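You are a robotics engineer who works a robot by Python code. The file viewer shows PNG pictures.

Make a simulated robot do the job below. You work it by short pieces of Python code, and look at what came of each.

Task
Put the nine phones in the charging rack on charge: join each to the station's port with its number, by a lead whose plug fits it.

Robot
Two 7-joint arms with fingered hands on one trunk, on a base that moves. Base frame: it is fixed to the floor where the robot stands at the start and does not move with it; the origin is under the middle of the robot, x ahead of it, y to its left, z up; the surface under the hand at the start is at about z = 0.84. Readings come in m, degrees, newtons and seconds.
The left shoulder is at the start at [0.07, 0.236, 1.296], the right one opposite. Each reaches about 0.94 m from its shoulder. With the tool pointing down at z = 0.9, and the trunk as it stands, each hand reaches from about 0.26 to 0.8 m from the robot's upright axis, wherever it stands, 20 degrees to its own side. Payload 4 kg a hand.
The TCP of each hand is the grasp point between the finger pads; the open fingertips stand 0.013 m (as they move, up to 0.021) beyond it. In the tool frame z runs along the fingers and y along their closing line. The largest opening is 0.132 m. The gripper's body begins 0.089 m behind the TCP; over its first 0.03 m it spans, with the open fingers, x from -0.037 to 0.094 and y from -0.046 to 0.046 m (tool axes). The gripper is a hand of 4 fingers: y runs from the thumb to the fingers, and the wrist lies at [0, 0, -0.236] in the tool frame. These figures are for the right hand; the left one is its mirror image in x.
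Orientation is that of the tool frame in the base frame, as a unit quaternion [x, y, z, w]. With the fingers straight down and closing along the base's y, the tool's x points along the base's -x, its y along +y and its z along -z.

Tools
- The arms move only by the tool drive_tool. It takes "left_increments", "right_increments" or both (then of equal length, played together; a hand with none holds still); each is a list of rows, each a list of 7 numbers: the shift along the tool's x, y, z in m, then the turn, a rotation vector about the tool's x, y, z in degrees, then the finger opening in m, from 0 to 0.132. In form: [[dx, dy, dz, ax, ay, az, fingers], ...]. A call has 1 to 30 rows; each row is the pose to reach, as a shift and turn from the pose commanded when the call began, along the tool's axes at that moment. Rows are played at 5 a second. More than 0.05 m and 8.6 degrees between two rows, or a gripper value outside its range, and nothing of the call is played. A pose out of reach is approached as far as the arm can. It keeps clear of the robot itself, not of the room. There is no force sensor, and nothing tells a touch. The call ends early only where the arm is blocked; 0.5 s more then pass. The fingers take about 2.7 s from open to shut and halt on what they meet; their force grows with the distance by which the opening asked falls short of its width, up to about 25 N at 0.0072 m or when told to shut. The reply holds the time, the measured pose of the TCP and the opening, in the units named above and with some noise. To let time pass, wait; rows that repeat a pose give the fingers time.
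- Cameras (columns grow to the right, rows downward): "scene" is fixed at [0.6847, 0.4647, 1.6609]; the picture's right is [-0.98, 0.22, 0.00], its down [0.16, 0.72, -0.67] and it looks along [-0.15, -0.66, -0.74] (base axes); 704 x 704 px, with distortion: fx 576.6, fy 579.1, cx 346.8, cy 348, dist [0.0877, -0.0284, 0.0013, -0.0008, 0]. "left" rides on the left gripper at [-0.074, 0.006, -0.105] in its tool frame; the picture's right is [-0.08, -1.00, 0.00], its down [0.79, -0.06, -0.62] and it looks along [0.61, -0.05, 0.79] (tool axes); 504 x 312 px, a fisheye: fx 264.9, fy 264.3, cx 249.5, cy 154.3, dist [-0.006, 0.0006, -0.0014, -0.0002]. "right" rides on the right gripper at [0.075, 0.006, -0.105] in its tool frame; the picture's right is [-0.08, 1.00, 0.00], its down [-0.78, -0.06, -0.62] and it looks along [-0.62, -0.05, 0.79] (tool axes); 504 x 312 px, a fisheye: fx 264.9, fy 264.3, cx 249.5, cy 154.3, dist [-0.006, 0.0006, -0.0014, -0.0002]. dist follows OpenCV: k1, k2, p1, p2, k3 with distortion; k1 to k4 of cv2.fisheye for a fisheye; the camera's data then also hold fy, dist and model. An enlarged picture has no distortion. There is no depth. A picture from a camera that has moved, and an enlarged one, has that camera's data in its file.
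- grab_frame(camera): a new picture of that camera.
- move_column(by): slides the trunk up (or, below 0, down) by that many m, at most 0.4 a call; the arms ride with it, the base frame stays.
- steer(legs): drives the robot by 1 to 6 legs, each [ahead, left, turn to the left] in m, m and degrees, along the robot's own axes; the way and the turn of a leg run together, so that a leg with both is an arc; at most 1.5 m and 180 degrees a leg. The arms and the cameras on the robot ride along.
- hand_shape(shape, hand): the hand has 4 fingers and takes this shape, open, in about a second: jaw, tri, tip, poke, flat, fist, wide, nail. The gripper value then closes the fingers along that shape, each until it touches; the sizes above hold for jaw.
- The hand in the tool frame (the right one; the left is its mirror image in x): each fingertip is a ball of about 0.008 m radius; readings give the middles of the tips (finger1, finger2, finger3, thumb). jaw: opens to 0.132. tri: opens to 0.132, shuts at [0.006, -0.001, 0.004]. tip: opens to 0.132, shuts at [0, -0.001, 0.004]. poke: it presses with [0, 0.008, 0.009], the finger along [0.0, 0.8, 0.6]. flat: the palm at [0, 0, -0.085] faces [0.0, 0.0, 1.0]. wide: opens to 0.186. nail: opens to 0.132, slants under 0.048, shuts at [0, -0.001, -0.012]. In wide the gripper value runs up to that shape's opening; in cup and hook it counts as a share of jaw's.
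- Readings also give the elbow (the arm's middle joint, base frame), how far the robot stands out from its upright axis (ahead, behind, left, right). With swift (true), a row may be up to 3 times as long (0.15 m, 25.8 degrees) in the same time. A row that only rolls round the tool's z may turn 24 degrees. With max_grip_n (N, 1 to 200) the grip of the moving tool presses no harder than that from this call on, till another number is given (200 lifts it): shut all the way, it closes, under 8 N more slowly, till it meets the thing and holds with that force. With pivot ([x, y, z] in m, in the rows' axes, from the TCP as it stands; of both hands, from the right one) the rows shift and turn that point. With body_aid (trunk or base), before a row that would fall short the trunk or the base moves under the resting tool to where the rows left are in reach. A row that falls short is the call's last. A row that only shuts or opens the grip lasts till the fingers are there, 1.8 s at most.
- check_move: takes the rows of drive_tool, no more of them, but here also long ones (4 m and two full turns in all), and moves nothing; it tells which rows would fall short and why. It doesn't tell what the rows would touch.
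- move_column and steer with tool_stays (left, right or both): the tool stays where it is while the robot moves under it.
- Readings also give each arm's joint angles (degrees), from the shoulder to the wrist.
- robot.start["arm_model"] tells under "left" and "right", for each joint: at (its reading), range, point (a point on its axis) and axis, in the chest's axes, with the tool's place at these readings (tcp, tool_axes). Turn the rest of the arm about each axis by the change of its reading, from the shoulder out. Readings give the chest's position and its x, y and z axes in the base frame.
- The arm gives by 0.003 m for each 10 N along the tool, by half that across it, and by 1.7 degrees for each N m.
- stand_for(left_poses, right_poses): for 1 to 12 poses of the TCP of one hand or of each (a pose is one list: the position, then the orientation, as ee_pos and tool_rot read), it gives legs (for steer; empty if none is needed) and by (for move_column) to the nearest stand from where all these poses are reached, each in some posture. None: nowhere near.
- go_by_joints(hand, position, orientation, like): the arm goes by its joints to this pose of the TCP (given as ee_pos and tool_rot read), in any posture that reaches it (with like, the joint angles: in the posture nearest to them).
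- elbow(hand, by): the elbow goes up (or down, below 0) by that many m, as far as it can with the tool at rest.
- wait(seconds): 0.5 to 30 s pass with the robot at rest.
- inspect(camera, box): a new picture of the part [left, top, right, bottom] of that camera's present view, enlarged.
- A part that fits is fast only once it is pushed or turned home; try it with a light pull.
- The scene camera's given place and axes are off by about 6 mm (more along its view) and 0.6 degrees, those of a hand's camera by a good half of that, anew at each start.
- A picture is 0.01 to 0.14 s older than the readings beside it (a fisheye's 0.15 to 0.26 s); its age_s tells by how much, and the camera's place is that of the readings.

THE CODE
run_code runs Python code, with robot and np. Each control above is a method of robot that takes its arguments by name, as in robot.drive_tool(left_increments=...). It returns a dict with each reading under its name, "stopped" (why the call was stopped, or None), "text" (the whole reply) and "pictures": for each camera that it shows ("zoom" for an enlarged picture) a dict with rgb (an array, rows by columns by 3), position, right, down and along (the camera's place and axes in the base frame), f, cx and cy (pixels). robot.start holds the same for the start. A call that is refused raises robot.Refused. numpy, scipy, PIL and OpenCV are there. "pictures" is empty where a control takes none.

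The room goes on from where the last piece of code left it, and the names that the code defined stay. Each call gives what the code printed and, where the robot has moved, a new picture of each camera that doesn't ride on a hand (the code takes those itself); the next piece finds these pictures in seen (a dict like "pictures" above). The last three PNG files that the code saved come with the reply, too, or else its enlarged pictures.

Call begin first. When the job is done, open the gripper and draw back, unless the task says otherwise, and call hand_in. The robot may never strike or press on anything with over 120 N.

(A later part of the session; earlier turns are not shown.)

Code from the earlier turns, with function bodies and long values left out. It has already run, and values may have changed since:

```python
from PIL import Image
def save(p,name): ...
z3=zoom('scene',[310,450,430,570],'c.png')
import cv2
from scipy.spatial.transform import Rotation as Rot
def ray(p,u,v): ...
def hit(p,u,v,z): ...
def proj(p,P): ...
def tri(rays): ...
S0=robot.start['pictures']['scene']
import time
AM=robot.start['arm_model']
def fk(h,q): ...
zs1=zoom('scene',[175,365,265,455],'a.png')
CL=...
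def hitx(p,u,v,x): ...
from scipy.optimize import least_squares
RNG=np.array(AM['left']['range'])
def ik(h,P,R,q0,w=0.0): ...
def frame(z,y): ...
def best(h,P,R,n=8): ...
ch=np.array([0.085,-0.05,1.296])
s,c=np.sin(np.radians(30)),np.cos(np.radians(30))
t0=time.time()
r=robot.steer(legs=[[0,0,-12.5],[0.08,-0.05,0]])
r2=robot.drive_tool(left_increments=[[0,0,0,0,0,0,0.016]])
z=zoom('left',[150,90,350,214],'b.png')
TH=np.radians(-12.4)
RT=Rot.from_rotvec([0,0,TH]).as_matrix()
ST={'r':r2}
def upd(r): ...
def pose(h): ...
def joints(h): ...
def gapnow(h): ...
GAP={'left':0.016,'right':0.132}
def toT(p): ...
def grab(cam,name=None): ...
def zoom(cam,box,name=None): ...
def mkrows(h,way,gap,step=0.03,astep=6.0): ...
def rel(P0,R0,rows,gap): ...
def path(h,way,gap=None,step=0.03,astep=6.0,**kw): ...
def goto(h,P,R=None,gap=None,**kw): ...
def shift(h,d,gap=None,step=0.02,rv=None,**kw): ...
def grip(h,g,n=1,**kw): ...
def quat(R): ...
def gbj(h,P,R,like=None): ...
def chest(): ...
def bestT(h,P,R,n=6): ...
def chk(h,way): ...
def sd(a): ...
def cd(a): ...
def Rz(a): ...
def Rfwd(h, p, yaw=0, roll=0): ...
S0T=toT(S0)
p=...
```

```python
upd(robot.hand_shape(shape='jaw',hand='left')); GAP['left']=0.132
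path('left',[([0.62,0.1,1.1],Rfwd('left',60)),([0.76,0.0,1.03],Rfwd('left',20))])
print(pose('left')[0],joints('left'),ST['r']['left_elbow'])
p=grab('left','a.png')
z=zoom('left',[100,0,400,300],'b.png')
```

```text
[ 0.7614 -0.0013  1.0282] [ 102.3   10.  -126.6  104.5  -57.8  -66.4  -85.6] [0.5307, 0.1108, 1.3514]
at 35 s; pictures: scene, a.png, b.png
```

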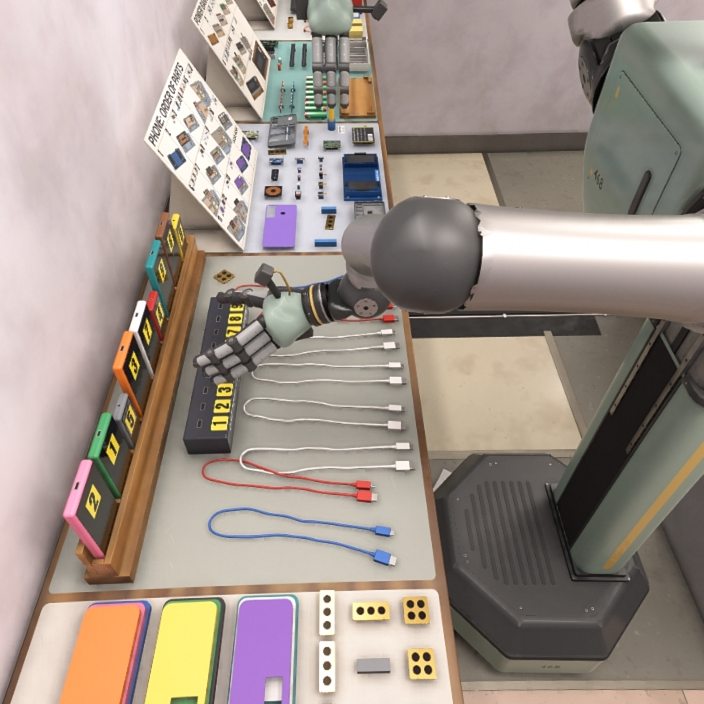

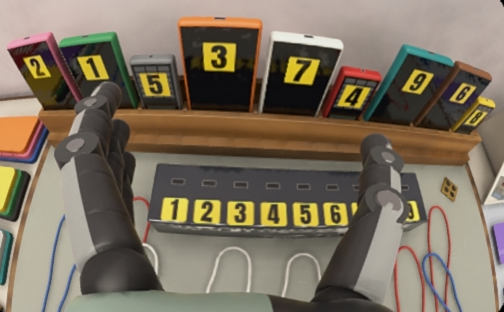

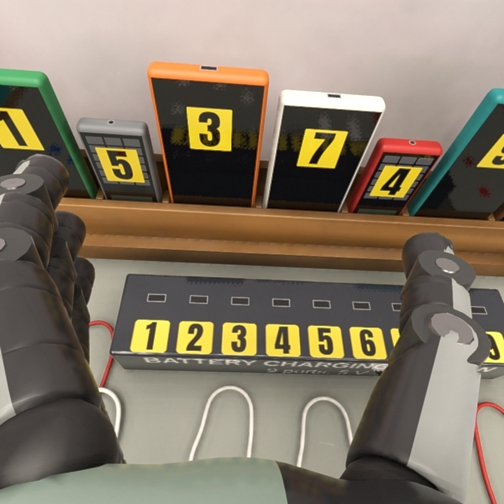

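```python
zA=dict(S0T); zA.update(f=1863.5,cx=944.5,cy=473.2); zA.pop('model');zA.pop('fy');zA.pop('dist')
zB=zoom('scene',[50,380,270,600])
sc={2:(zB,87,336),1:(zB,153,171),5:(zB,216,82),3:(zA,228,473),7:(zA,273,367),4:(zA,317,319),9:(zA,324,169),6:(zA,353,76),8:(zA,391,66)}
hc={2:(p,25,36),1:(p,86,35),5:(z,111,122),3:(z,209,68),7:(z,333,96),4:(z,412,143),9:(p,427,51),6:(p,474,65),8:(p,488,100)}
PH={}
for k in sc:
    PH[k],e=tri([ray(*sc[k]),ray(*hc[k])]); print(k,PH[k],np.round(e[0],4))
PT={}
for k,(a,b) in {1:((191,457),(156,298)),2:((215,323),(198,300)),3:((237,195),(240,301)),4:((259,73),(281,303))}.items():
    PT[k],e=tri([ray(toT(zs1),*a),ray(z,*b)]); print(k,PT[k],e[0])
```

```text
2 [0.8923 0.2432 1.024 ] 0.0017
1 [0.8947 0.1605 1.0111] 0.0021
5 [0.8941 0.0934 0.9813] 0.0031
3 [0.8956 0.024  1.0248] 0.0044
7 [ 0.8973 -0.0553  1.0138] 0.0053
4 [ 0.8993 -0.1236  0.9822] 0.0055
9 [ 0.9028 -0.1917  1.0254] 0.0079
6 [ 0.9078 -0.2791  1.025 ] 0.0071
8 [ 0.9145 -0.3675  0.9725] 0.0045
1 [0.8029 0.062  0.8927] 0.0010142752513510888
2 [0.8027 0.0296 0.8946] 0.0013190660133578073
3 [ 0.803  -0.0027  0.8966] 0.0013341955886794466
4 [ 0.8026 -0.0343  0.899 ] 0.0016991852907573871
at 35 s; pictures: 050_zoom.png
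```

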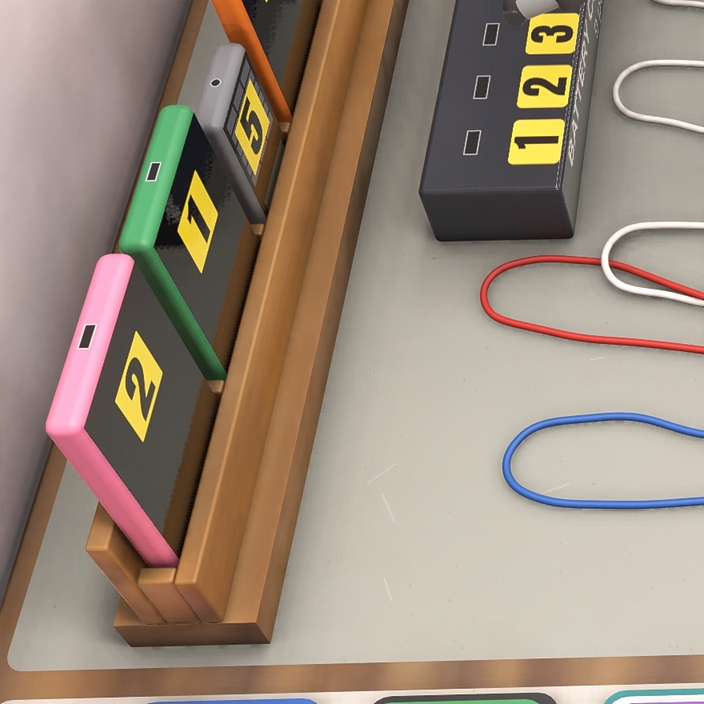

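```python
def ortho(p,c,ex,ey,half,res):
    n=int(round(half/res)); g=(np.arange(-n,n+1))*res
    X,Y=np.meshgrid(g,g); P=np.array(c)+X.reshape(-1,1)*np.array(ex)+Y.reshape(-1,1)*np.array(ey)
    uv=proj(p,P).reshape(2*n+1,2*n+1,2).astype(np.float32)
    return cv2.remap(p['rgb'],uv[...,0],uv[...,1],cv2.INTER_LINEAR)
EX=np.array([0,-1.,0]);EY=np.array([-1.,0,0])   # picture right = -v, down = -u
def camnow(h):
    P,R=pose(h); s=1 if h=='left' else -1
    c=dict(CL)
    m=np.array([s,1,1.])
    c['position']=P+R@(CL['position']*m); c['right']=R@(CL['right']*m*s); c['down']=R@(CL['down']*m); c['along']=R@(CL['along']*m)
    return c
def zoomat(cam,P,half,name=None):
    c=S0T if cam=='scene' else camnow(cam)
    d=np.array(P)-c['position']
    if d@c['along']<0.3*np.linalg.norm(d): return None
    u,v=proj(c,P); W,H=(704,704) if cam=='scene' else (504,312)
    if not(5<u<W-5 and 5<v<H-5): return None
    u=np.clip(u,half,W-half);v=np.clip(v,half,H-half)
    return zoom(cam,[u-half,v-half,u+half,v+half],name)
def tile(ims,cols,name,size=None):
    if size: ims=[cv2.resize(i,size,interpolation=cv2.INTER_AREA) for i in ims]
    ims=list(ims)
    while len(ims)%cols: ims.append(np.zeros_like(ims[0]))
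    Image.fromarray(np.vstack([np.hstack(ims[i:i+cols]) for i in range(0,len(ims),cols)])).save(name)
for k in range(1,10): PT[k]=np.array([0.803+0.0005*(k-1),0.062-0.034*(k-1),0.893])
goto('left',[0.86,0.1,1.09],Rfwd('left',10)); upd(robot.wait(seconds=0.5))
t0=time.time(); ims=[]
for k in (2,1,5,3,7):
    z=zoomat('left',PH[k],42)
    if z: ims.append(ortho(z,PH[k],EX,EY,0.02,0.00015))
for k in (1,2,3,4):
    z=zoomat('left',PT[k],42)
    if z: ims.append(ortho(z,PT[k],EX,EY,0.02,0.00015))
print(time.time()-t0,ST['r']['time'],joints('left')); tile(ims,3,'a.png'); p=grab('left','b.png')
```

```text
5.183432340621948 37.4 [ 111.6   22.2 -144.9   99.7   -4.1  -61.8 -127.3]
at 37 s; pictures: scene, a.png, b.png
```

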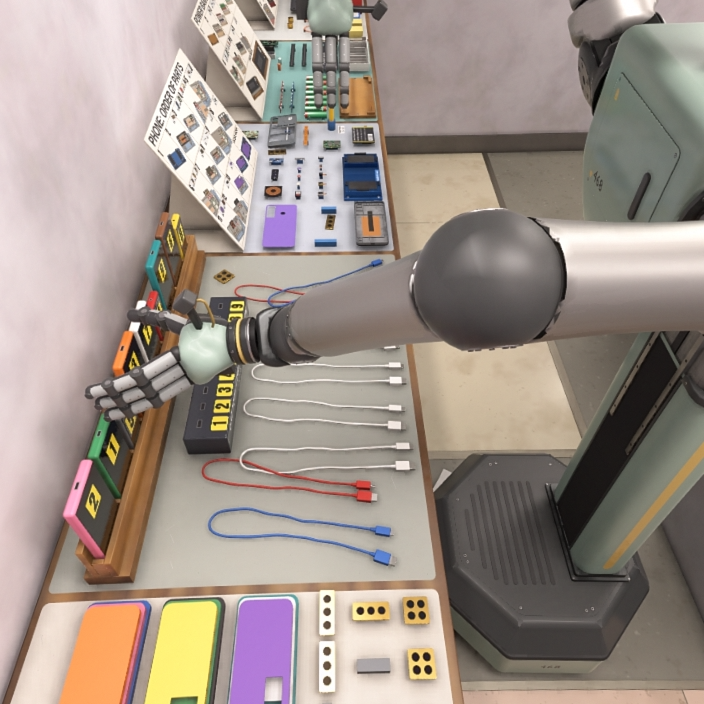

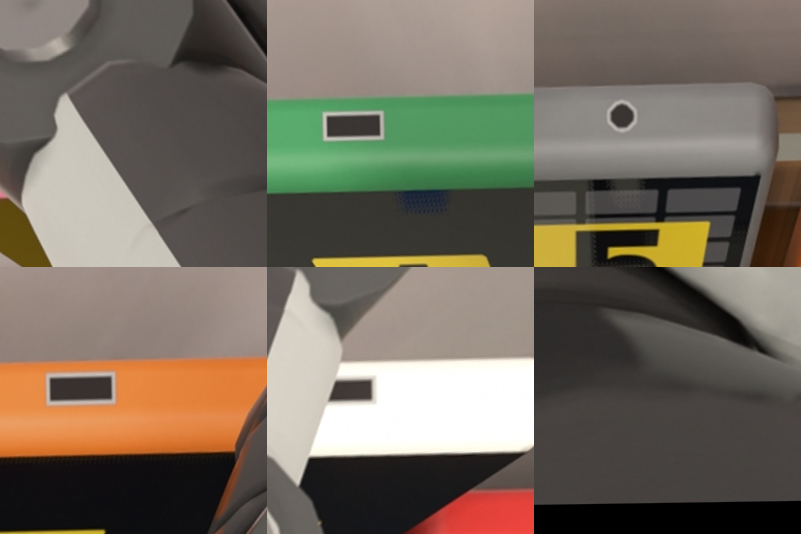

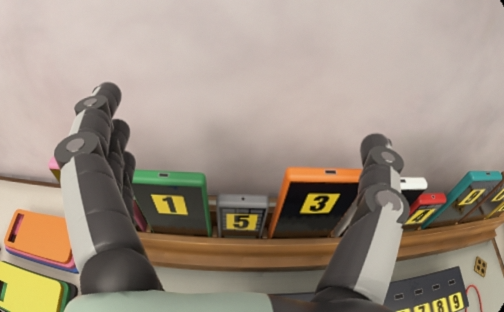

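```python
KIND={2:'C',1:'M',5:'R',3:'C',7:'M',4:'R',9:'C',6:'C',8:'R'}
HOLE={'A':(0.0131,0.0056),'C':(0.0093,0.0036),'M':(0.008,0.003),'R':(0.0036,0.0036)}
def templ(kind,res,ang=0):
    w,h=HOLE[kind]; rim=0.00055; m=rim+(0.0006 if kind=='A' else -0.0001)
    nx=int((w/2+m)/res); ny=int((h/2+m)/res)
    X,Y=np.meshgrid(np.arange(-nx,nx+1)*res,np.arange(-ny,ny+1)*res)
    d=np.hypot(X,Y)-w/2 if kind=='R' else np.maximum(abs(X)-w/2,abs(Y)-h/2)
    sg=lambda x:1/(1+np.exp(-x/0.00007))
    t=sg(d)-(sg(d-rim)*0.85 if kind=='A' else 0)
    if kind=='R': t=sg(d)-0.5*sg(d-rim)
    return t.astype(np.float32)
def axes(ang): return Rz(ang)@EX,Rz(ang)@EY
def detect(p,P,kind,ang=0,half=0.018,res=0.0001):
    ex,ey=axes(ang); im=ortho(p,P,ex,ey,half,res); g=im.min(2).astype(np.float32)
    t=templ(kind,res); m=cv2.matchTemplate(g,t,cv2.TM_CCOEFF_NORMED)
    cov=cv2.matchTemplate(g,t-t.mean(),cv2.TM_CCORR)/((t-t.mean())**2).sum()
    m[cov<35]=0
    j,i=np.unravel_index(m.argmax(),m.shape); sc=m[j,i]
    if not(0<i<m.shape[1]-1 and 0<j<m.shape[0]-1): return None,0,im
    di=0.5*(m[j,i-1]-m[j,i+1])/(m[j,i-1]-2*sc+m[j,i+1]); dj=0.5*(m[j-1,i]-m[j+1,i])/(m[j-1,i]-2*sc+m[j+1,i])
    x=i+di+t.shape[1]//2; y=j+dj+t.shape[0]//2; n=im.shape[0]//2
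    im=im.copy(); cv2.circle(im,(int(round(x)),int(round(y))),3,(255,0,0),-1)
    return np.array(P)+ex*(x-n)*res+ey*(y-n)*res,sc,im
OBS=[];VIEW=[0]
def camR(p):
    M=np.stack([p['right'],p['down'],p['along']],1); U,_,Vt=np.linalg.svd(M); return U@Vt
def survey(cam,keys,maxd=0.42,thr=0.72):
    if cam!='scene': upd(robot.wait(seconds=0.5))
    VIEW[0]+=1; got=[];ims=[]
    for key in keys:
        P=(PT if key[0]=='t' else PH)[key[1]]; kind='A' if key[0]=='t' else KIND[key[1]]
        c=S0T if cam=='scene' else camnow(cam); d=P-c['position']
        if cam!='scene' and (np.linalg.norm(d)>maxd or -d[2]/np.linalg.norm(d)<0.4): continue
        z=zoomat(cam,P,42 if cam!='scene' else 40)
        if z is None: continue
        X,sc,im=detect(z,P,kind,2.0 if key[0]=='t' else 1.5)
        ims.append(im)
        if sc>thr:
            Rc=camR(z); dc=Rc.T@(X-z['position'])
            OBS.append(dict(cam=cam,view=VIEW[0],key=key,o=z['position'],R=Rc,d=dc/np.linalg.norm(dc),sc=sc,z=z)); got.append(f'{key[0]}{key[1]}:{sc:.2f}')
    print(cam,VIEW[0],' '.join(got)); return ims
ALL=[('t',k) for k in range(1,10)]+[('p',k) for k in range(1,10)]
upd(robot.hand_shape(shape='wide',hand='left')); GAP['left']=0.186
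ims=survey('left',ALL)
for P,R in [([0.86,0.2,1.08],Rfwd('left',25)),([0.86,0.05,1.08],Rfwd('left',30)),([0.86,-0.1,1.08],Rfwd('left',25,-20)),([0.82,-0.05,1.06],Rfwd('left',35,-20)),([0.78,-0.1,0.96],Rfwd('left',20,-15))]:
    if not goto('left',P,R): break
    ims=survey('left',ALL)
tile(ims,5,'a.png',(180,180))
```

```text
left 1 p1:0.99 p3:0.97 p5:0.97 p7:0.98 p9:0.94
left 2 p1:0.98 p2:0.98 p3:0.96 p4:0.87 p5:0.97 p7:0.98
left 3 t1:0.92 t2:0.92 t3:0.89 t4:0.92 t5:0.92 p1:0.99 p3:0.97 p4:0.90 p5:0.97 p7:0.98 p9:0.96
left 4 t3:0.86 t4:0.89 t5:0.93 t6:0.90 t7:0.89 t8:0.94 t9:0.95 p4:0.92 p5:0.95 p6:0.96 p7:0.98 p8:0.95 p9:0.98
left 5 t1:0.92 t2:0.91 t3:0.93 t4:0.92 t5:0.93 t6:0.94 t7:0.93 p3:0.95 p4:0.89 p7:0.98 p9:0.97
left 6 t3:0.73 t5:0.73 t6:0.75 t7:0.76
at 49 s; pictures: scene, a.png
```

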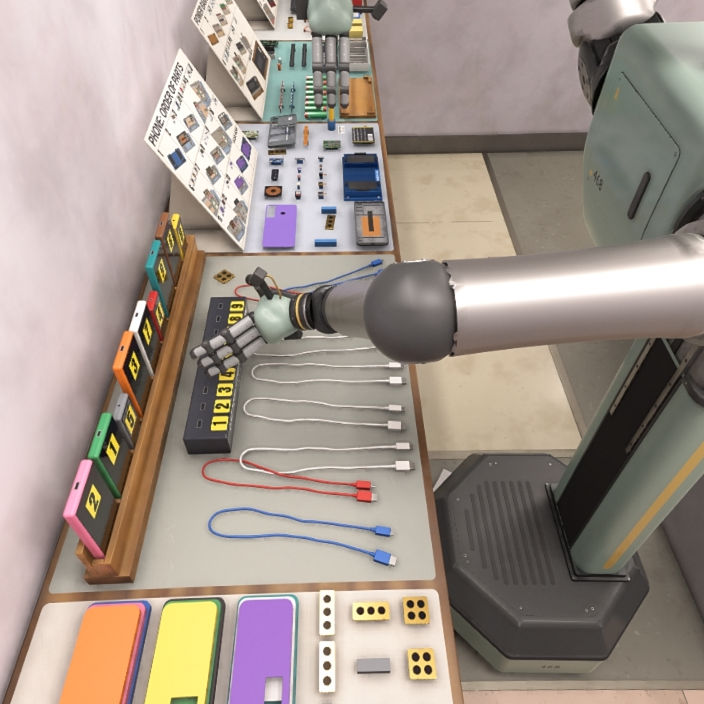

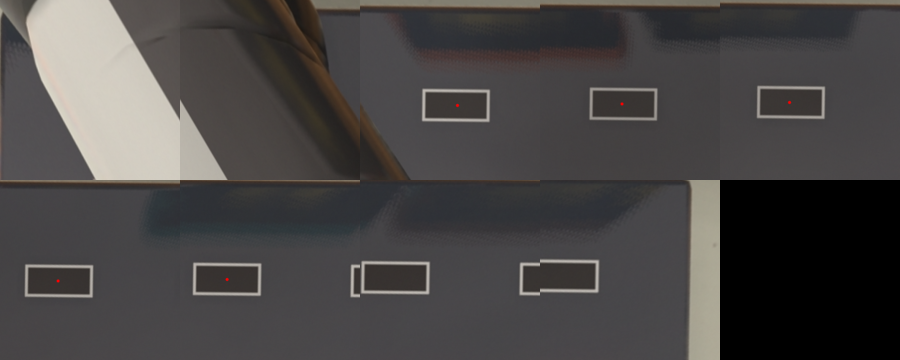

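```python
CAL={c:np.zeros(6) for c in('left','right','scene')}   # shift (cam axes), rotvec (cam axes)
def ba(sp=0.0004,sr=0.001,verbose=True):
    keys=sorted({o['key'] for o in OBS}); views=sorted({o['view'] for o in OBS if o['cam']!='scene'}); cams=['left','right','scene']
    x0=np.r_[np.concatenate([CAL[c] for c in cams]),np.concatenate([(PT if k[0]=='t' else PH)[k[1]] for k in keys]),np.zeros(6*len(views))]
    ci=np.array([cams.index(o['cam']) for o in OBS]); ki=np.array([keys.index(o['key']) for o in OBS]); vi=np.array([views.index(o['view']) if o['cam']!='scene' else len(views) for o in OBS])
    O=np.array([o['o'] for o in OBS]);Rm=np.array([o['R'] for o in OBS]);D=np.array([o['d'] for o in OBS])
    sg=np.where(ci==2,0.00015,0.0005)[:,None]
    def parts(x):
        C=x[:18].reshape(3,6);X=x[18:18+3*len(keys)].reshape(-1,3);V=np.vstack([x[18+3*len(keys):].reshape(-1,6),np.zeros(6)]); return C,X,V
    def res(x):
        C,X,V=parts(x); e=C[ci]+V[vi]
        q=np.einsum('nji,nj->ni',Rm,X[ki]-O)-e[:,:3]; q=Rot.from_rotvec(e[:,3:]).inv().apply(q); q/=np.linalg.norm(q,axis=1)[:,None]
        return np.r_[((q-D)/sg).ravel(),(C/np.array([[.004]*3+[.007]*3]*2+[[.008]*3+[.012]*3])).ravel(),(V[:-1]/np.array([sp]*3+[sr]*3)).ravel(),((X-x0[18:18+3*len(keys)].reshape(-1,3))/0.05).ravel()]
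    s=least_squares(res,x0,x_scale=0.001,loss='soft_l1',f_scale=3,max_nfev=60); C,X,V=parts(s.x)
    for c,v in zip(cams,C): CAL[c]=v
    for k,P in zip(keys,X): (PT if k[0]=='t' else PH)[k[1]]=P
    e=np.linalg.norm(s.fun[:3*len(OBS)].reshape(-1,3),axis=1)
    if verbose:
        sdv=np.sqrt(np.diag(np.linalg.inv(s.jac.T@s.jac)))
        for i,c in enumerate(cams): print(c,(CAL[c][:3]*1000).round(2),np.degrees(CAL[c][3:]).round(3),'sd',(sdv[6*i:6*i+3]*1000).round(2))
        print('res rms',np.sqrt((e**2).mean()).round(2),'bad',[(OBS[i]['cam'],OBS[i]['view'],OBS[i]['key'],round(e[i],1)) for i in np.where(e>3.5)[0]])
        print('view rms mm',(V[:-1,:3].std(0)*1000).round(2),'deg',np.degrees(V[:-1,3:].std(0)).round(3))
    return V
def fix(p,cam):
    q=dict(p); Rc=camR(p); q['position']=p['position']+Rc@CAL[cam][:3]; Rc=Rc@Rot.from_rotvec(CAL[cam][3:]).as_matrix()
    q['right'],q['down'],q['along']=Rc.T; return q
V=ba()
for P,R in [([0.76,-0.03,1.0],Rfwd('left',25,-15,40)),([0.76,-0.03,1.0],Rfwd('left',25,-45,0)),([0.76,-0.0,1.01],Rfwd('left',25,-25,-40)),([0.76,0.05,1.0],Rfwd('left',20,20,0)),([0.74,0.12,1.02],Rfwd('left',35,-65,0))]:
    if not goto('left',P,R): break
    ims=survey('left',ALL); print(joints('left'))
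V=ba()
for k in PT: print('t',k,PT[k],'   p',PH[k])
```

```text
left [-0.   -1.36 -7.36] [-0.089 -0.182  0.285] sd [1.85 1.2  1.33]
right [-0.  0.  0.] [0. 0. 0.] sd [4. 4. 4.]
scene [ 0. -0.  0.] [ 0. -0.  0.] sd [8. 8. 8.]
res rms 0.41 bad []
view rms mm [0.29 0.08 0.08] deg [0.01  0.03  0.038]
left 7 t1:0.97 t2:0.98 t3:0.97 t4:0.98 t5:0.98 t6:0.97 t7:0.97 t8:0.95 t9:0.95 p5:0.94
[ 110.    10.  -143.   106.8  -14.7  -55.6 -155.9]
left 8 t2:0.96 t3:0.98 t4:0.98 t5:0.98 t6:0.98 t7:0.98 t8:0.93 t9:0.94 p3:0.82
[ 101.3   31.8 -139.8  100.7   17.8  -17.4 -169.3]
left 9 t1:0.98 t2:0.98 t3:0.98 t4:0.98 t5:0.98 t6:0.98 t7:0.97 t8:0.92 t9:0.92 p4:0.81
[  90.7   38.7 -120.6  109.1    3.2  -42.2 -129.4]
left 10 t1:0.98 t2:0.98 t3:0.98 t4:0.98 t5:0.98 t8:0.90 p4:0.85 p5:0.95
[  64.    21.9  -83.3   96.9  -52.8  -95.4 -124.8]
short left 0.0215 22.2 [ 112.5   47.6 -146.   107.     8.6   -7.5 -173.1] ['left hand out of reach, approached as far as the arm can: row 12 (row 12: joint 3, 7 at its end (1 is at the shoulder); short by 0.005 m and 5.0 degrees)']
left [ 2.77 -1.61 -8.76] [-0.241 -0.179  0.363] sd [0.49 0.53 0.59]
right [ 0.  0. -0.] [ 0. -0. -0.] sd [4. 4. 4.]
scene [ 0. -0. -0.] [-0.  0. -0.] sd [8. 8. 8.]
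res rms 0.44 bad []
view rms mm [0.3  0.57 0.44] deg [0.036 0.027 0.034]
t 1 [0.8036 0.0665 0.886 ]    p [0.8944 0.1684 1.0131]
t 2 [0.8042 0.0323 0.886 ]    p [0.8925 0.2505 1.026 ]
t 3 [ 0.8048 -0.0019  0.8859]    p [0.8969 0.0277 1.0249]
t 4 [ 0.8054 -0.0361  0.8859]    p [ 0.8996 -0.124   0.9806]
t 5 [ 0.8059 -0.0702  0.886 ]    p [0.8957 0.0991 0.9808]
t 6 [ 0.8065 -0.1045  0.8859]    p [ 0.9026 -0.2808  1.0239]
t 7 [ 0.8071 -0.1388  0.8857]    p [ 0.8982 -0.0546  1.0128]
t 8 [ 0.8076 -0.1729  0.8857]    p [ 0.909  -0.3663  0.9685]
t 9 [ 0.8083 -0.2071  0.8857]    p [ 0.9009 -0.1956  1.0245]
at 61 s; pictures: scene, 200_zoom.png, 201_zoom.png, 202_zoom.png
```

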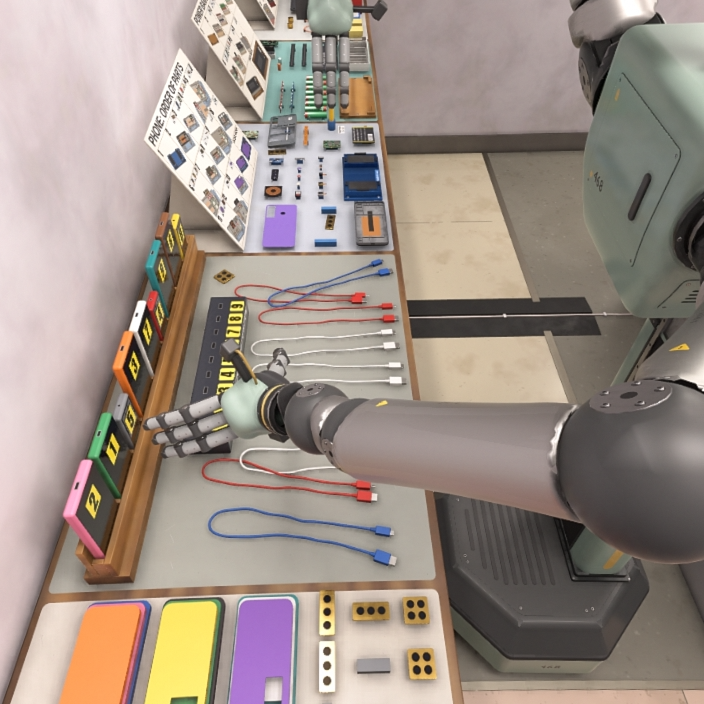

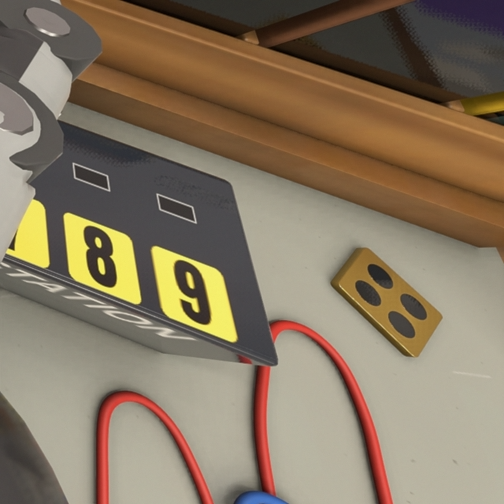

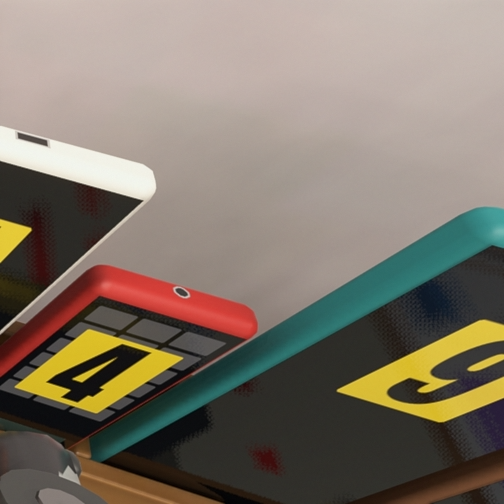

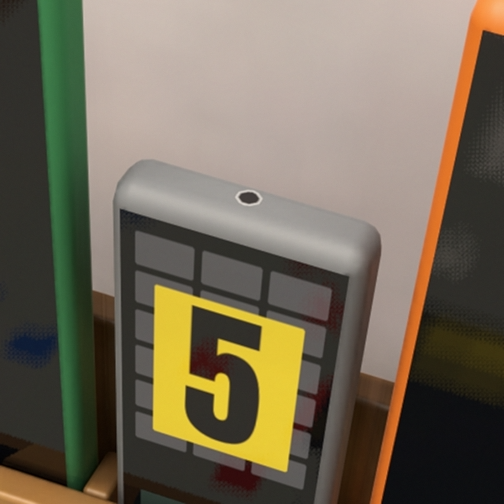

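```python
path('left',[([0.66,0.15,1.1],Rfwd('left',40,0)),([0.5,0.2,1.1],Rfwd('left',80,0))]); print(joints('left'))
ims=survey('scene',ALL); tile(ims,6,'a.png',(150,150))
V=ba()
def base_now():
    x,y,h=ST['r']['robot x, y, heading']; p=RT.T@np.array([x,y,0]); return p[0],p[1],h-np.degrees(TH)
print(base_now())
def chest_at(u,v,hd,z=1.296): return np.array([u,v,z])+Rz(hd)@np.array([0.007,0,0]),Rz(hd)
def bestB(h,P,R,b,n=6):
    c,C=chest_at(*b); return best(h,C.T@(np.array(P)-c),C.T@R,n)
def Rins(t,yaw=0): return Rz(yaw)@frame([0,sd(t),-cd(t)],[-1,0,0])
b=(0.1,-0.05,25)
for P,t in [([0.805,0.066,0.9],20),([0.805,-0.207,0.9],20),([0.9,0.0,1.035],15),([0.91,-0.366,0.98],15)]:
    print(P,bestB('right',P,Rins(t),b))
# wall
S=fix(S0T,'scene')
for uv in [(33,620),(52,575),(20,650)]: print('bench back edge',hit(S,*uv,0.84))
for uv in [(408,262),(442,575)]: print('front',hit(S,*uv,0.84))
```

```text
[ 138.8   54.3 -123.1  137.4  -74.    14.5 -101.5]
scene 11 t1:0.88 t2:0.88 t3:0.88 t4:0.87 t5:0.88 p1:0.95 p2:0.97 p3:0.97 p4:0.94 p5:0.98 p6:0.97 p7:0.96 p8:0.96 p9:0.97
left [ 2.76 -1.58 -8.71] [-0.244 -0.176  0.357] sd [0.47 0.52 0.58]
right [ 0.  0. -0.] [ 0. -0.  0.] sd [4. 4. 4.]
scene [-2.01  3.33 -7.17] [-0.276  0.295  0.207] sd [1.61 1.73 1.52]
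res rms 0.42 bad []
view rms mm [0.3  0.57 0.44] deg [0.036 0.027 0.035]
(np.float64(0.07750591495573014), np.float64(-0.04981890350936206), np.float64(0.09999999999999964))
[0.805, 0.066, 0.9] (14, array([ 75.,  31., -79.,  58., -70.,   1., -41.]), array([ 0.37, -0.39, -0.07]))
[0.805, -0.207, 0.9] (22, array([  84.,   64., -100.,   75.,  -62.,   18.,  -52.]), array([ 0.24, -0.53, -0.02]))
[0.9, 0.0, 1.035] (13, array([  76.,    3.,    4.,   23.,   70., -102.,  133.]), array([ 0.41, -0.25, -0.05]))
[0.91, -0.366, 0.98] (13, array([  68.,   34.,   18.,   23.,   50., -102.,  118.]), array([ 0.34, -0.43, -0.08]))
bench back edge [0.9808 0.3403 0.84  ]
bench back edge [0.9767 0.2828 0.84  ]
bench back edge [0.9837 0.3753 0.84  ]
front [ 0.4259 -0.3932  0.84  ]
front [0.4332 0.2921 0.84  ]
at 66 s; pictures: scene, a.png
```

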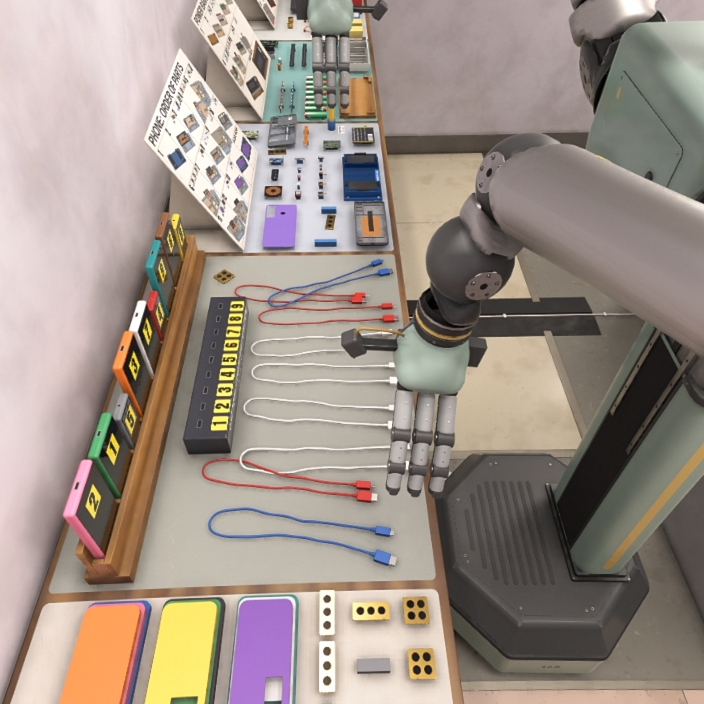

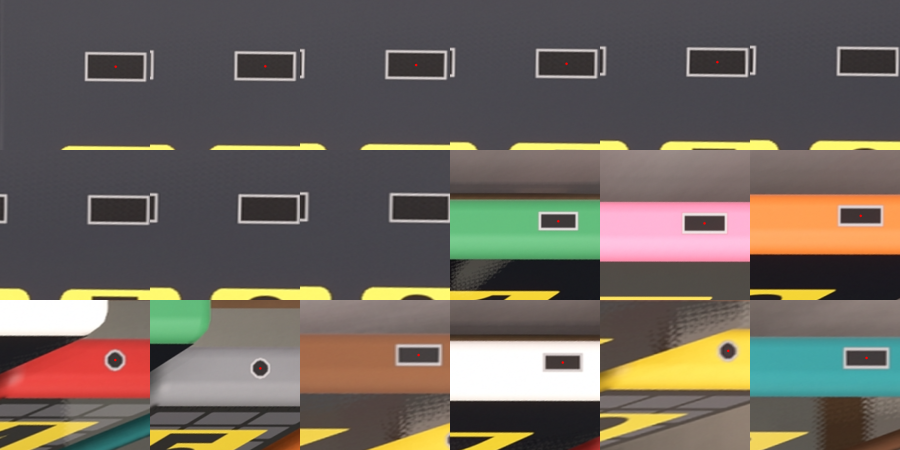

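```python
Rd=pose('right')[1]
path('right',[([0.3,-0.6,1.15],Rd),([0.25,-0.6,0.95],Rz(25)@Rd)]); upd(robot.wait(seconds=0.5))
p=grab('right','a.png'); print(joints('right'),p['position'])
```

```text
[ 42.3 128.6 -78.8 130.8 -51.    3.9 -18.3] [ 0.1801 -0.6241  1.0551]
at 71 s; pictures: scene, a.png
```

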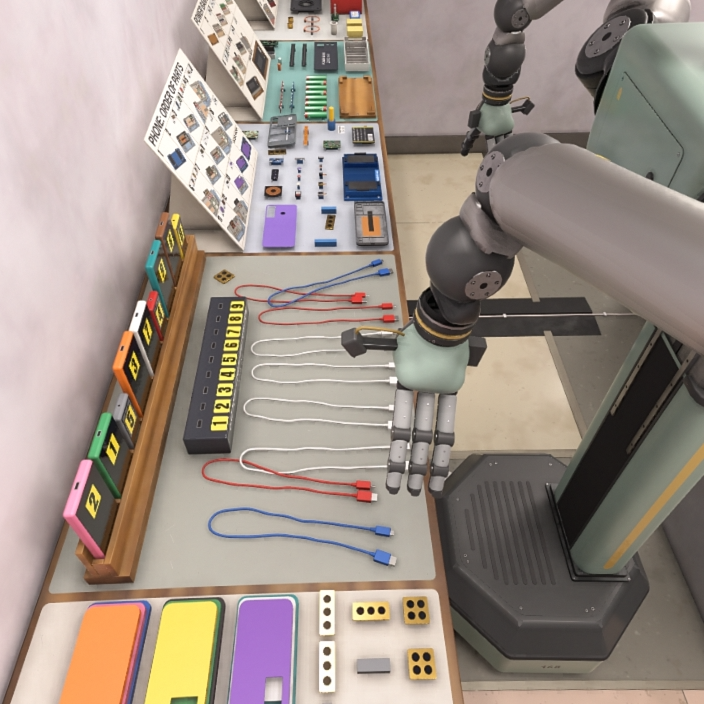

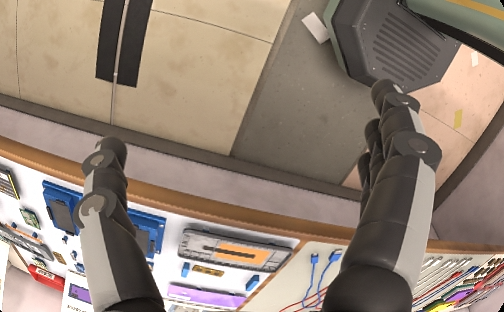

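```python
print('wall foot',hit(p,232,157,0),hit(p,112,124,0),hit(p,340,188,0))
_A={h:(np.array(AM[h]['axis'])/np.linalg.norm(AM[h]['axis'],axis=1)[:,None],np.array(AM[h]['point']),np.array(AM[h]['at']),np.array(AM[h]['tcp']),Rot.from_matrix(np.array(AM[h]['tool_axes']).T).as_matrix()) for h in AM}
def skew(a): return np.array([[0,-a[2],a[1]],[a[2],0,-a[0]],[-a[1],a[0],0]])
_K={h:[(skew(a),skew(a)@skew(a)) for a in _A[h][0]] for h in AM}
def fk(h,q):
    A,Pt,at,tcp,Ta=_A[h]; R=np.eye(3); t=np.zeros(3); pts=np.zeros((7,3));axs=np.zeros((7,3)); d=np.radians(np.array(q)-at); s=np.sin(d);c=1-np.cos(d)
    for i in range(7):
        pts[i]=R@Pt[i]+t;axs[i]=R@A[i]; R=R@(np.eye(3)+s[i]*_K[h][i][0]+c[i]*_K[h][i][1]); t=pts[i]-R@Pt[i]
    return R@tcp+t,R@Ta,pts,axs
def ikf(h,P,R,q0,it=60):
    q=np.clip(np.array(q0,float),RNG[:,0],RNG[:,1])
    for i in range(it):
        p_,r_,pts,axs=fk(h,q); e=np.r_[P-p_,0.3*cv2.Rodrigues(R@r_.T)[0].ravel()]
        J=np.vstack([np.cross(axs,p_-pts).T,0.3*axs.T]); Ji=J.T@np.linalg.inv(J@J.T+1e-4*np.eye(6))
        g=np.exp(-(q-RNG[:,0])/12)-np.exp(-(RNG[:,1]-q)/12); g=g/(np.abs(g).max()+0.02)*(0.1 if i<it-8 else 0)
        dq=np.degrees(Ji@e+(np.eye(7)-Ji@J)@g); dq*=min(1,20/(np.abs(dq).max()+1e-9)); q=np.clip(q+dq,RNG[:,0],RNG[:,1])
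    return q,np.linalg.norm(e)
def marg(q): return min(np.min(q-RNG[:,0]),np.min(RNG[:,1]-q))
def sols(h,P,R,b,n=10):
    c,C=chest_at(*b); out=[];rs=np.random.RandomState(1)
    for i in range(n):
        q0=np.array([70,40,-70,80,-20,0,-60.])+rs.randn(7)*np.array([30,25,50,20,40,40,90])*(i>0)
        q,e=ikf(h,C.T@(np.array(P)-c),C.T@R,q0)
        if e<0.001 and not any(np.abs(q-o).max()<35 for o in out): out.append(q)
    out.sort(key=lambda q:-marg(q)); return out
def show(tag,h,P,R,b,n=10):
    c,C=chest_at(*b); print(tag,[(round(marg(q)),q.round().astype(int).tolist(),round((c+C@fk(h,q)[2][3])[2],2)) for q in sols(h,P,R,b,n)[:2]])
t0=time.time()
for b in [(0.2,0.0,0),(0.2,0.0,20),(0.2,0.0,20,1.4)]:
    print(b)
    for P,t in [([0.805,0.066,0.9],20),([0.805,-0.207,0.9],20),([0.9,0.1,1.035],15),([0.9,-0.2,1.035],15)]: show(P,'right',P,Rins(t),b)
    for v in (0.25,0,-0.2): show(('pick',v),'left',[0.48,v,0.84],frame([0,0,-1],[0,1,0]),b)
print(time.time()-t0)
```

```text
wall foot [ 0.9934 -0.408   0.    ] [ 1.005  -1.0529  0.    ] [0.9978 0.2604 0.    ]
(0.2, 0.0, 0)
[0.805, 0.066, 0.9] [(29, [90, 6, -111, 67, -52, 17, -24], np.float64(1.28))]
[0.805, -0.207, 0.9] [(29, [92, 39, -114, 79, -55, 21, -46], np.float64(1.3))]
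[0.9, 0.1, 1.035] [(2, [103, -19, -145, 30, -36, 62, -9], np.float64(1.34))]
[0.9, -0.2, 1.035] [(19, [107, 19, -128, 52, -63, 45, -51], np.float64(1.38))]
('pick', 0.25) [(5, [83, 58, -120, 139, -67, -29, -104], np.float64(1.26))]
('pick', 0) [(21, [91, -1, -121, 122, -63, -15, -61], np.float64(1.29))]
('pick', -0.2) []
(0.2, 0.0, 20)
[0.805, 0.066, 0.9] [(32, [90, 39, -109, 91, -52, 6, -17], np.float64(1.29))]
[0.805, -0.207, 0.9] [(25, [87, 74, -104, 96, -59, 12, -47], np.float64(1.28))]
[0.9, 0.1, 1.035] [(25, [108, 21, -121, 65, -59, 31, -20], np.float64(1.38))]
[0.9, -0.2, 1.035] [(14, [116, 57, -126, 77, -70, 28, -48], np.float64(1.37))]
('pick', 0.25) [(18, [91, 30, -123, 126, -63, -18, -109], np.float64(1.28))]
('pick', 0) [(8, [87, -15, -116, 109, -67, -10, -78], np.float64(1.27))]
('pick', -0.2) []
(0.2, 0.0, 20, 1.4)
[0.805, 0.066, 0.9] [(36, [75, 36, -104, 80, -48, 1, -27], np.float64(1.31))]
[0.805, -0.207, 0.9] [(35, [68, 68, -99, 86, -49, 10, -52], np.float64(1.34))]
[0.9, 0.1, 1.035] [(28, [95, 21, -116, 61, -56, 23, -24], np.float64(1.42))]
[0.9, -0.2, 1.035] [(22, [99, 57, -117, 74, -62, 22, -50], np.float64(1.42))]
('pick', 0.25) [(24, [71, 31, -118, 111, -60, -28, -124], np.float64(1.29)), (17, [-16, 2, -13, 114, -16, -98, 98], np.float64(1.06))]
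('pick', 0) [(16, [-1, 1, -60, 100, -2, -99, 131], np.float64(1.05)), (12, [66, -11, -117, 93, -69, -24, -95], np.float64(1.25))]
('pick', -0.2) []
6.030132532119751
at 71 s; pictures: none, as the robot has not moved
```

```python
def base_to(u,v,hd,**kw):
    u0,v0,h0=base_now(); legs=[]
    d=Rz(-h0)@np.array([u-u0,v-v0,0])
    if np.linalg.norm(d)>0.005: legs.append([float(d[0]),float(d[1]),0])
    if abs(hd-h0)>1: legs.append([0,0,float(hd-h0)])
    if legs: upd(robot.steer(legs=legs,**kw))
def bnow(): return (*base_now(),chest()[0][2])
goto('right',[0.3,-0.55,1.1],Rd)
upd(robot.move_column(by=0.08)); base_to(0.19,0.0,10); print(bnow(),pose('left')[0],pose('right')[0])
q=sols('right',[0.62,-0.25,1.12],Rins(20),bnow())[0]; print(q)
r=gbj('right',[0.62,-0.25,1.12],Rins(20),q); print(pose('right')[0],joints('right'))
p=grab('right','a.png')
```

```text
(np.float64(0.1913421245732891), np.float64(-0.000831482880110942), np.float64(9.7), np.float64(1.3728)) [0.5626 0.3195 1.179 ] [ 0.4943 -0.4608  1.1786]
[ 88.758   86.5096 -79.5238 130.5168 -80.4685  17.6315 -33.1936]
[ 0.6207 -0.25    1.119 ] [ 72.9  87.  -62.9 131.4 -81.2  17.4 -32.8]
at 79 s; pictures: scene, a.png
```

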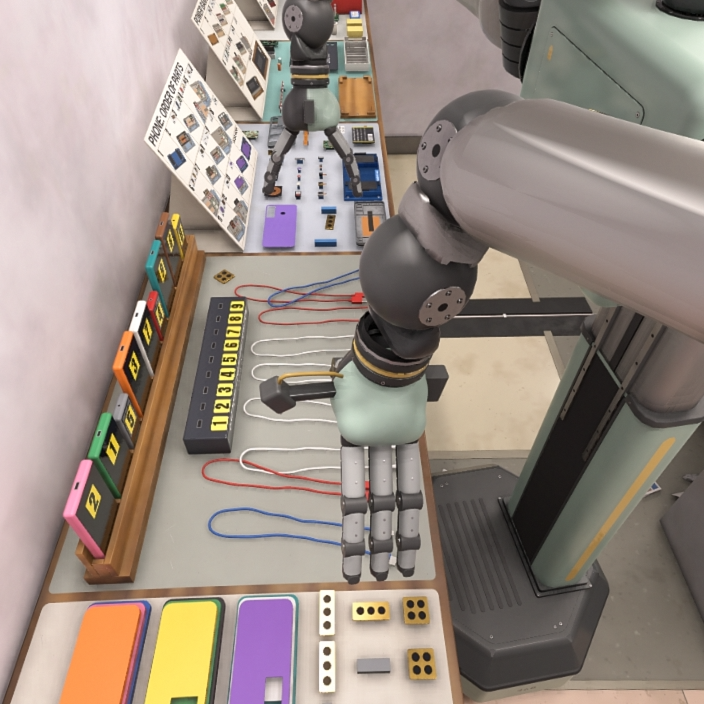

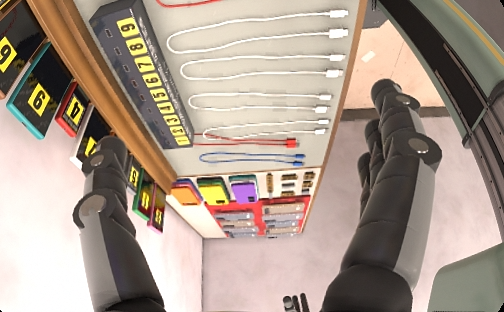

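```python
def survey(cam,keys,maxd=0.36,thr=0.8,half=0.018):
    if cam!='scene': upd(robot.wait(seconds=0.5))
    VIEW[0]+=1; got=[];ims=[]
    for key in keys:
        P=(PT if key[0]=='t' else PH)[key[1]]; kind='A' if key[0]=='t' else KIND[key[1]]
        c=S0T if cam=='scene' else camnow(cam); d=P-c['position']
        if cam!='scene' and (np.linalg.norm(d)>maxd or -d[2]/np.linalg.norm(d)<0.4): continue
        z=zoomat(cam,P,42 if cam!='scene' else 40)
        if z is None: continue
        zf=fix(z,cam); X,sc,im=detect(zf,P,kind,1.0 if key[0]=='t' else 1.0,half=half)
        ims.append(im)
        if sc>thr:
            dc=camR(zf).T@(X-zf['position'])
            OBS.append(dict(cam=cam,view=VIEW[0],key=key,o=z['position'],R=camR(z),d=dc/np.linalg.norm(dc),sc=sc,z=z)); got.append(f'{key[0]}{key[1]}:{sc:.2f}')
    print(cam,VIEW[0],' '.join(got)); return ims
upd(robot.hand_shape(shape='tip',hand='right')); grip('right',0.07)
for P,R in [([0.77,-0.2,1.0],Rins(15)),([0.79,-0.05,0.95],Rins(25)),([0.79,-0.1,0.96],Rins(-15)),([0.76,-0.1,0.97],Rins(5,40)),([0.76,-0.1,0.97],Rins(5,-40)),([0.76,-0.1,0.97],Rins(5,-85))]:
    if not goto('right',P,R): break
    ims=survey('right',ALL); print(joints('right'))
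tile(ims,5,'a.png',(150,150))
V=ba()
```

```text
right 12 t3:0.89 t4:0.89 t5:0.89 t6:0.87 t7:0.88 t8:0.87 t9:0.87
[ 80.3  59.2 -88.4  97.3 -72.7   4.1 -42.9]
right 13 t1:0.84 t2:0.83 t3:0.82
[ 71.9  43.3 -86.4  87.3 -60.9   3.  -39.3]
right 14 t1:0.94 t2:0.93 t3:0.93 t4:0.93 t5:0.93 t6:0.92 t7:0.92 t8:0.91 p4:0.94 p7:0.96
[  93.1   18.1 -117.3   77.4  -78.9    3.   -20.9]
right 15 t4:0.90 t5:0.88 t6:0.86
[  98.1   34.6 -118.6   93.9  -63.     9.3  -60.7]
right 16 t1:0.93 t2:0.91 t3:0.91 t4:0.91 t5:0.90 t6:0.88 t7:0.88 t8:0.86 t9:0.86
[  90.8   39.6 -107.    98.9  -68.6   -3.5   18.5]
right 17 t1:0.94 t2:0.95 t3:0.92 t4:0.87 t5:0.92 t6:0.93 t7:0.92 t8:0.91 t9:0.91
[  89.8   37.1 -106.    98.9  -71.9   -7.4   65.9]
left [ 2.74 -1.87 -8.58] [-0.245 -0.164  0.339] sd [0.39 0.41 0.49]
right [ 3.63 -2.65 -3.25] [-0.04   0.01   0.322] sd [0.39 0.52 0.47]
scene [-2.3   3.69 -7.14] [-0.25   0.293  0.208] sd [1.49 1.57 1.42]
res rms 0.39 bad []
view rms mm [0.28 0.54 0.38] deg [0.034 0.025 0.032]
at 100 s; pictures: scene, a.png
```

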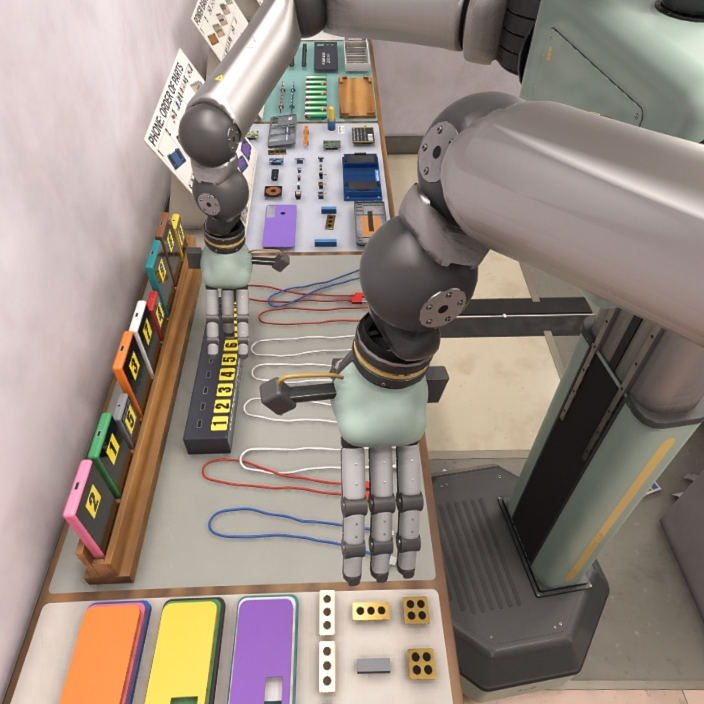

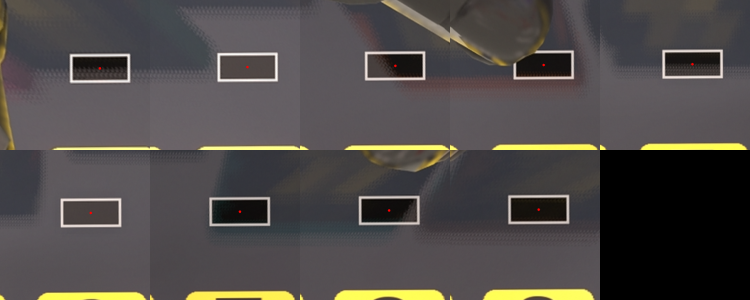

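```python
path('right',[([0.76,-0.15,1.1],Rins(5,-40))])
for P,R in [([0.87,-0.3,1.08],Rins(5,-60)),([0.88,-0.33,1.08],Rins(0,0)),([0.88,-0.15,1.08],Rins(-10,0)),([0.87,0.0,1.08],Rins(10,-20))]:
    if not goto('right',P,R): break
    ims=survey('right',ALL)
V=ba()
for k in PT: print(k,PT[k],PH[k])
goto('right',[0.68,-0.28,1.1],Rins(15))
RD=frame([0,0,-1],[0,1,0])
upd(robot.hand_shape(shape='nail',hand='left')); GAP['left']=0.045
goto('left',[0.53,0.25,0.93],RD); upd(robot.wait(seconds=0.5)); print(joints('left'))
p=grab('left','a.png')
z=zoom('left',[170,20,330,180],'b.png'); zf=fix(z,'left')
```

```text
right 18 t7:0.89 t8:0.88 t9:0.88 p4:0.94 p6:0.96 p8:0.96
right 19 p6:0.96 p8:0.97 p9:0.97
right 20 t4:0.89 t6:0.89 t7:0.83 t8:0.88 t9:0.86 p3:0.97 p4:0.96 p7:0.95 p9:0.95
right 21 p1:0.96 p3:0.96 p5:0.98 p7:0.94
left [ 2.66 -1.43 -8.22] [-0.233 -0.153  0.333] sd [0.33 0.36 0.46]
right [ 3.8  -2.61 -2.74] [-0.069 -0.009  0.257] sd [0.32 0.43 0.41]
scene [-2.92  4.64 -5.08] [-0.207  0.315  0.224] sd [1.29 1.25 1.11]
res rms 0.39 bad []
view rms mm [0.29 0.53 0.37] deg [0.032 0.025 0.036]
1 [0.8036 0.0662 0.8861] [0.8943 0.1681 1.0127]
2 [0.8042 0.0321 0.8861] [0.8928 0.2503 1.0248]
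3 [ 0.8048 -0.002   0.8862] [0.8966 0.0277 1.0247]
4 [ 0.8054 -0.0361  0.8862] [ 0.8993 -0.1236  0.9806]
5 [ 0.8059 -0.0701  0.8862] [0.8955 0.0989 0.9805]
6 [ 0.8065 -0.1042  0.8862] [ 0.9019 -0.279   1.0246]
7 [ 0.8071 -0.1384  0.8862] [ 0.898  -0.0545  1.0127]
8 [ 0.8077 -0.1724  0.8861] [ 0.9031 -0.3501  0.9805]
9 [ 0.8083 -0.2065  0.8862] [ 0.9004 -0.1948  1.0247]
[  96.7   38.6 -126.7  125.9  -60.   -14.2 -107.9]
at 119 s; pictures: scene, a.png, b.png
```

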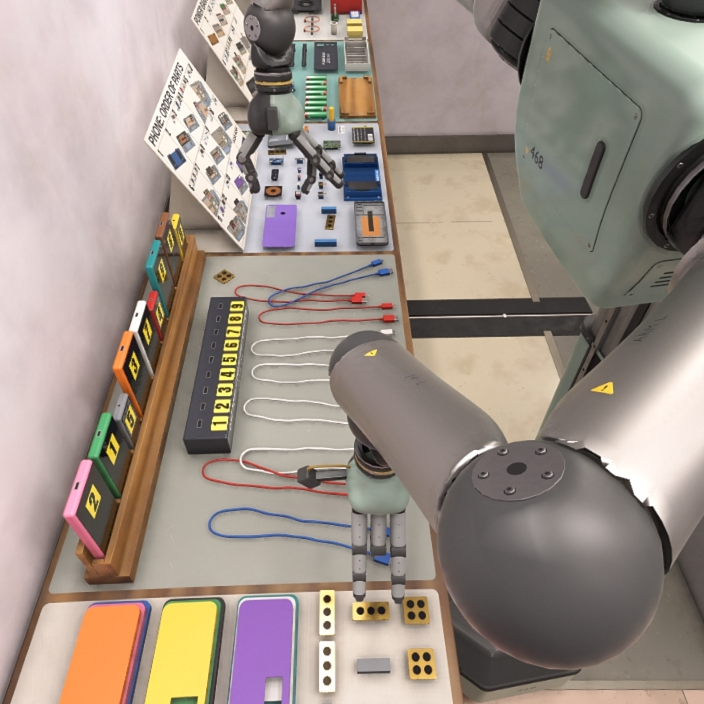

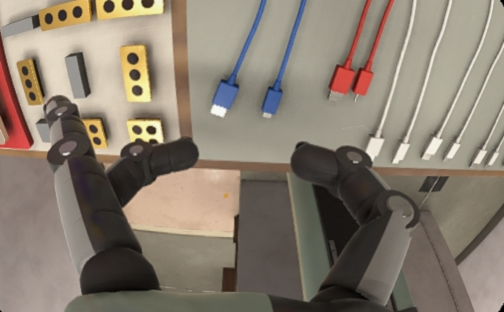

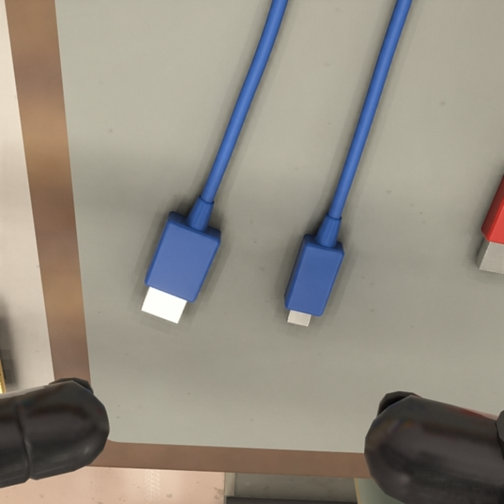

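```python
z3f=fix(toT(z3),'scene')
for n,a,b in [('A tip L',(497,670),(141,309)),('A tip R',(507,624),(178,322)),('M tipL',(489,497),(287,323)),('M tipR',(492,473),(308,325))]:
    print(n,tri([ray(z3f,*a),ray(zf,*b)]))
zz=zoom('left',[195,60,295,130],'b.png'); zzf=fix(zz,'left')
c=hit(zf,240,270,0.848)
tile([ortho(zzf,c,EX,EY,0.04,0.00016),ortho(z3f,c,EX,EY,0.04,0.00016)],2,'a.png'); print(c)
```

```text
A tip L (array([0.4993, 0.2796, 0.8442]), [0.0003292084163380272, 0.00032920841633817525])
A tip R (array([0.4962, 0.2684, 0.845 ]), [0.0004219377991134234, 0.0004219377991133971])
M tipL (array([0.4985, 0.2356, 0.8451]), [0.0006717339626616072, 0.0006717339626617011])
M tipR (array([0.4973, 0.2288, 0.8438]), [0.0004711104269945743, 0.00047111042699467975])
[0.5159 0.2505 0.848 ]
at 119 s; pictures: b.png, a.png
```

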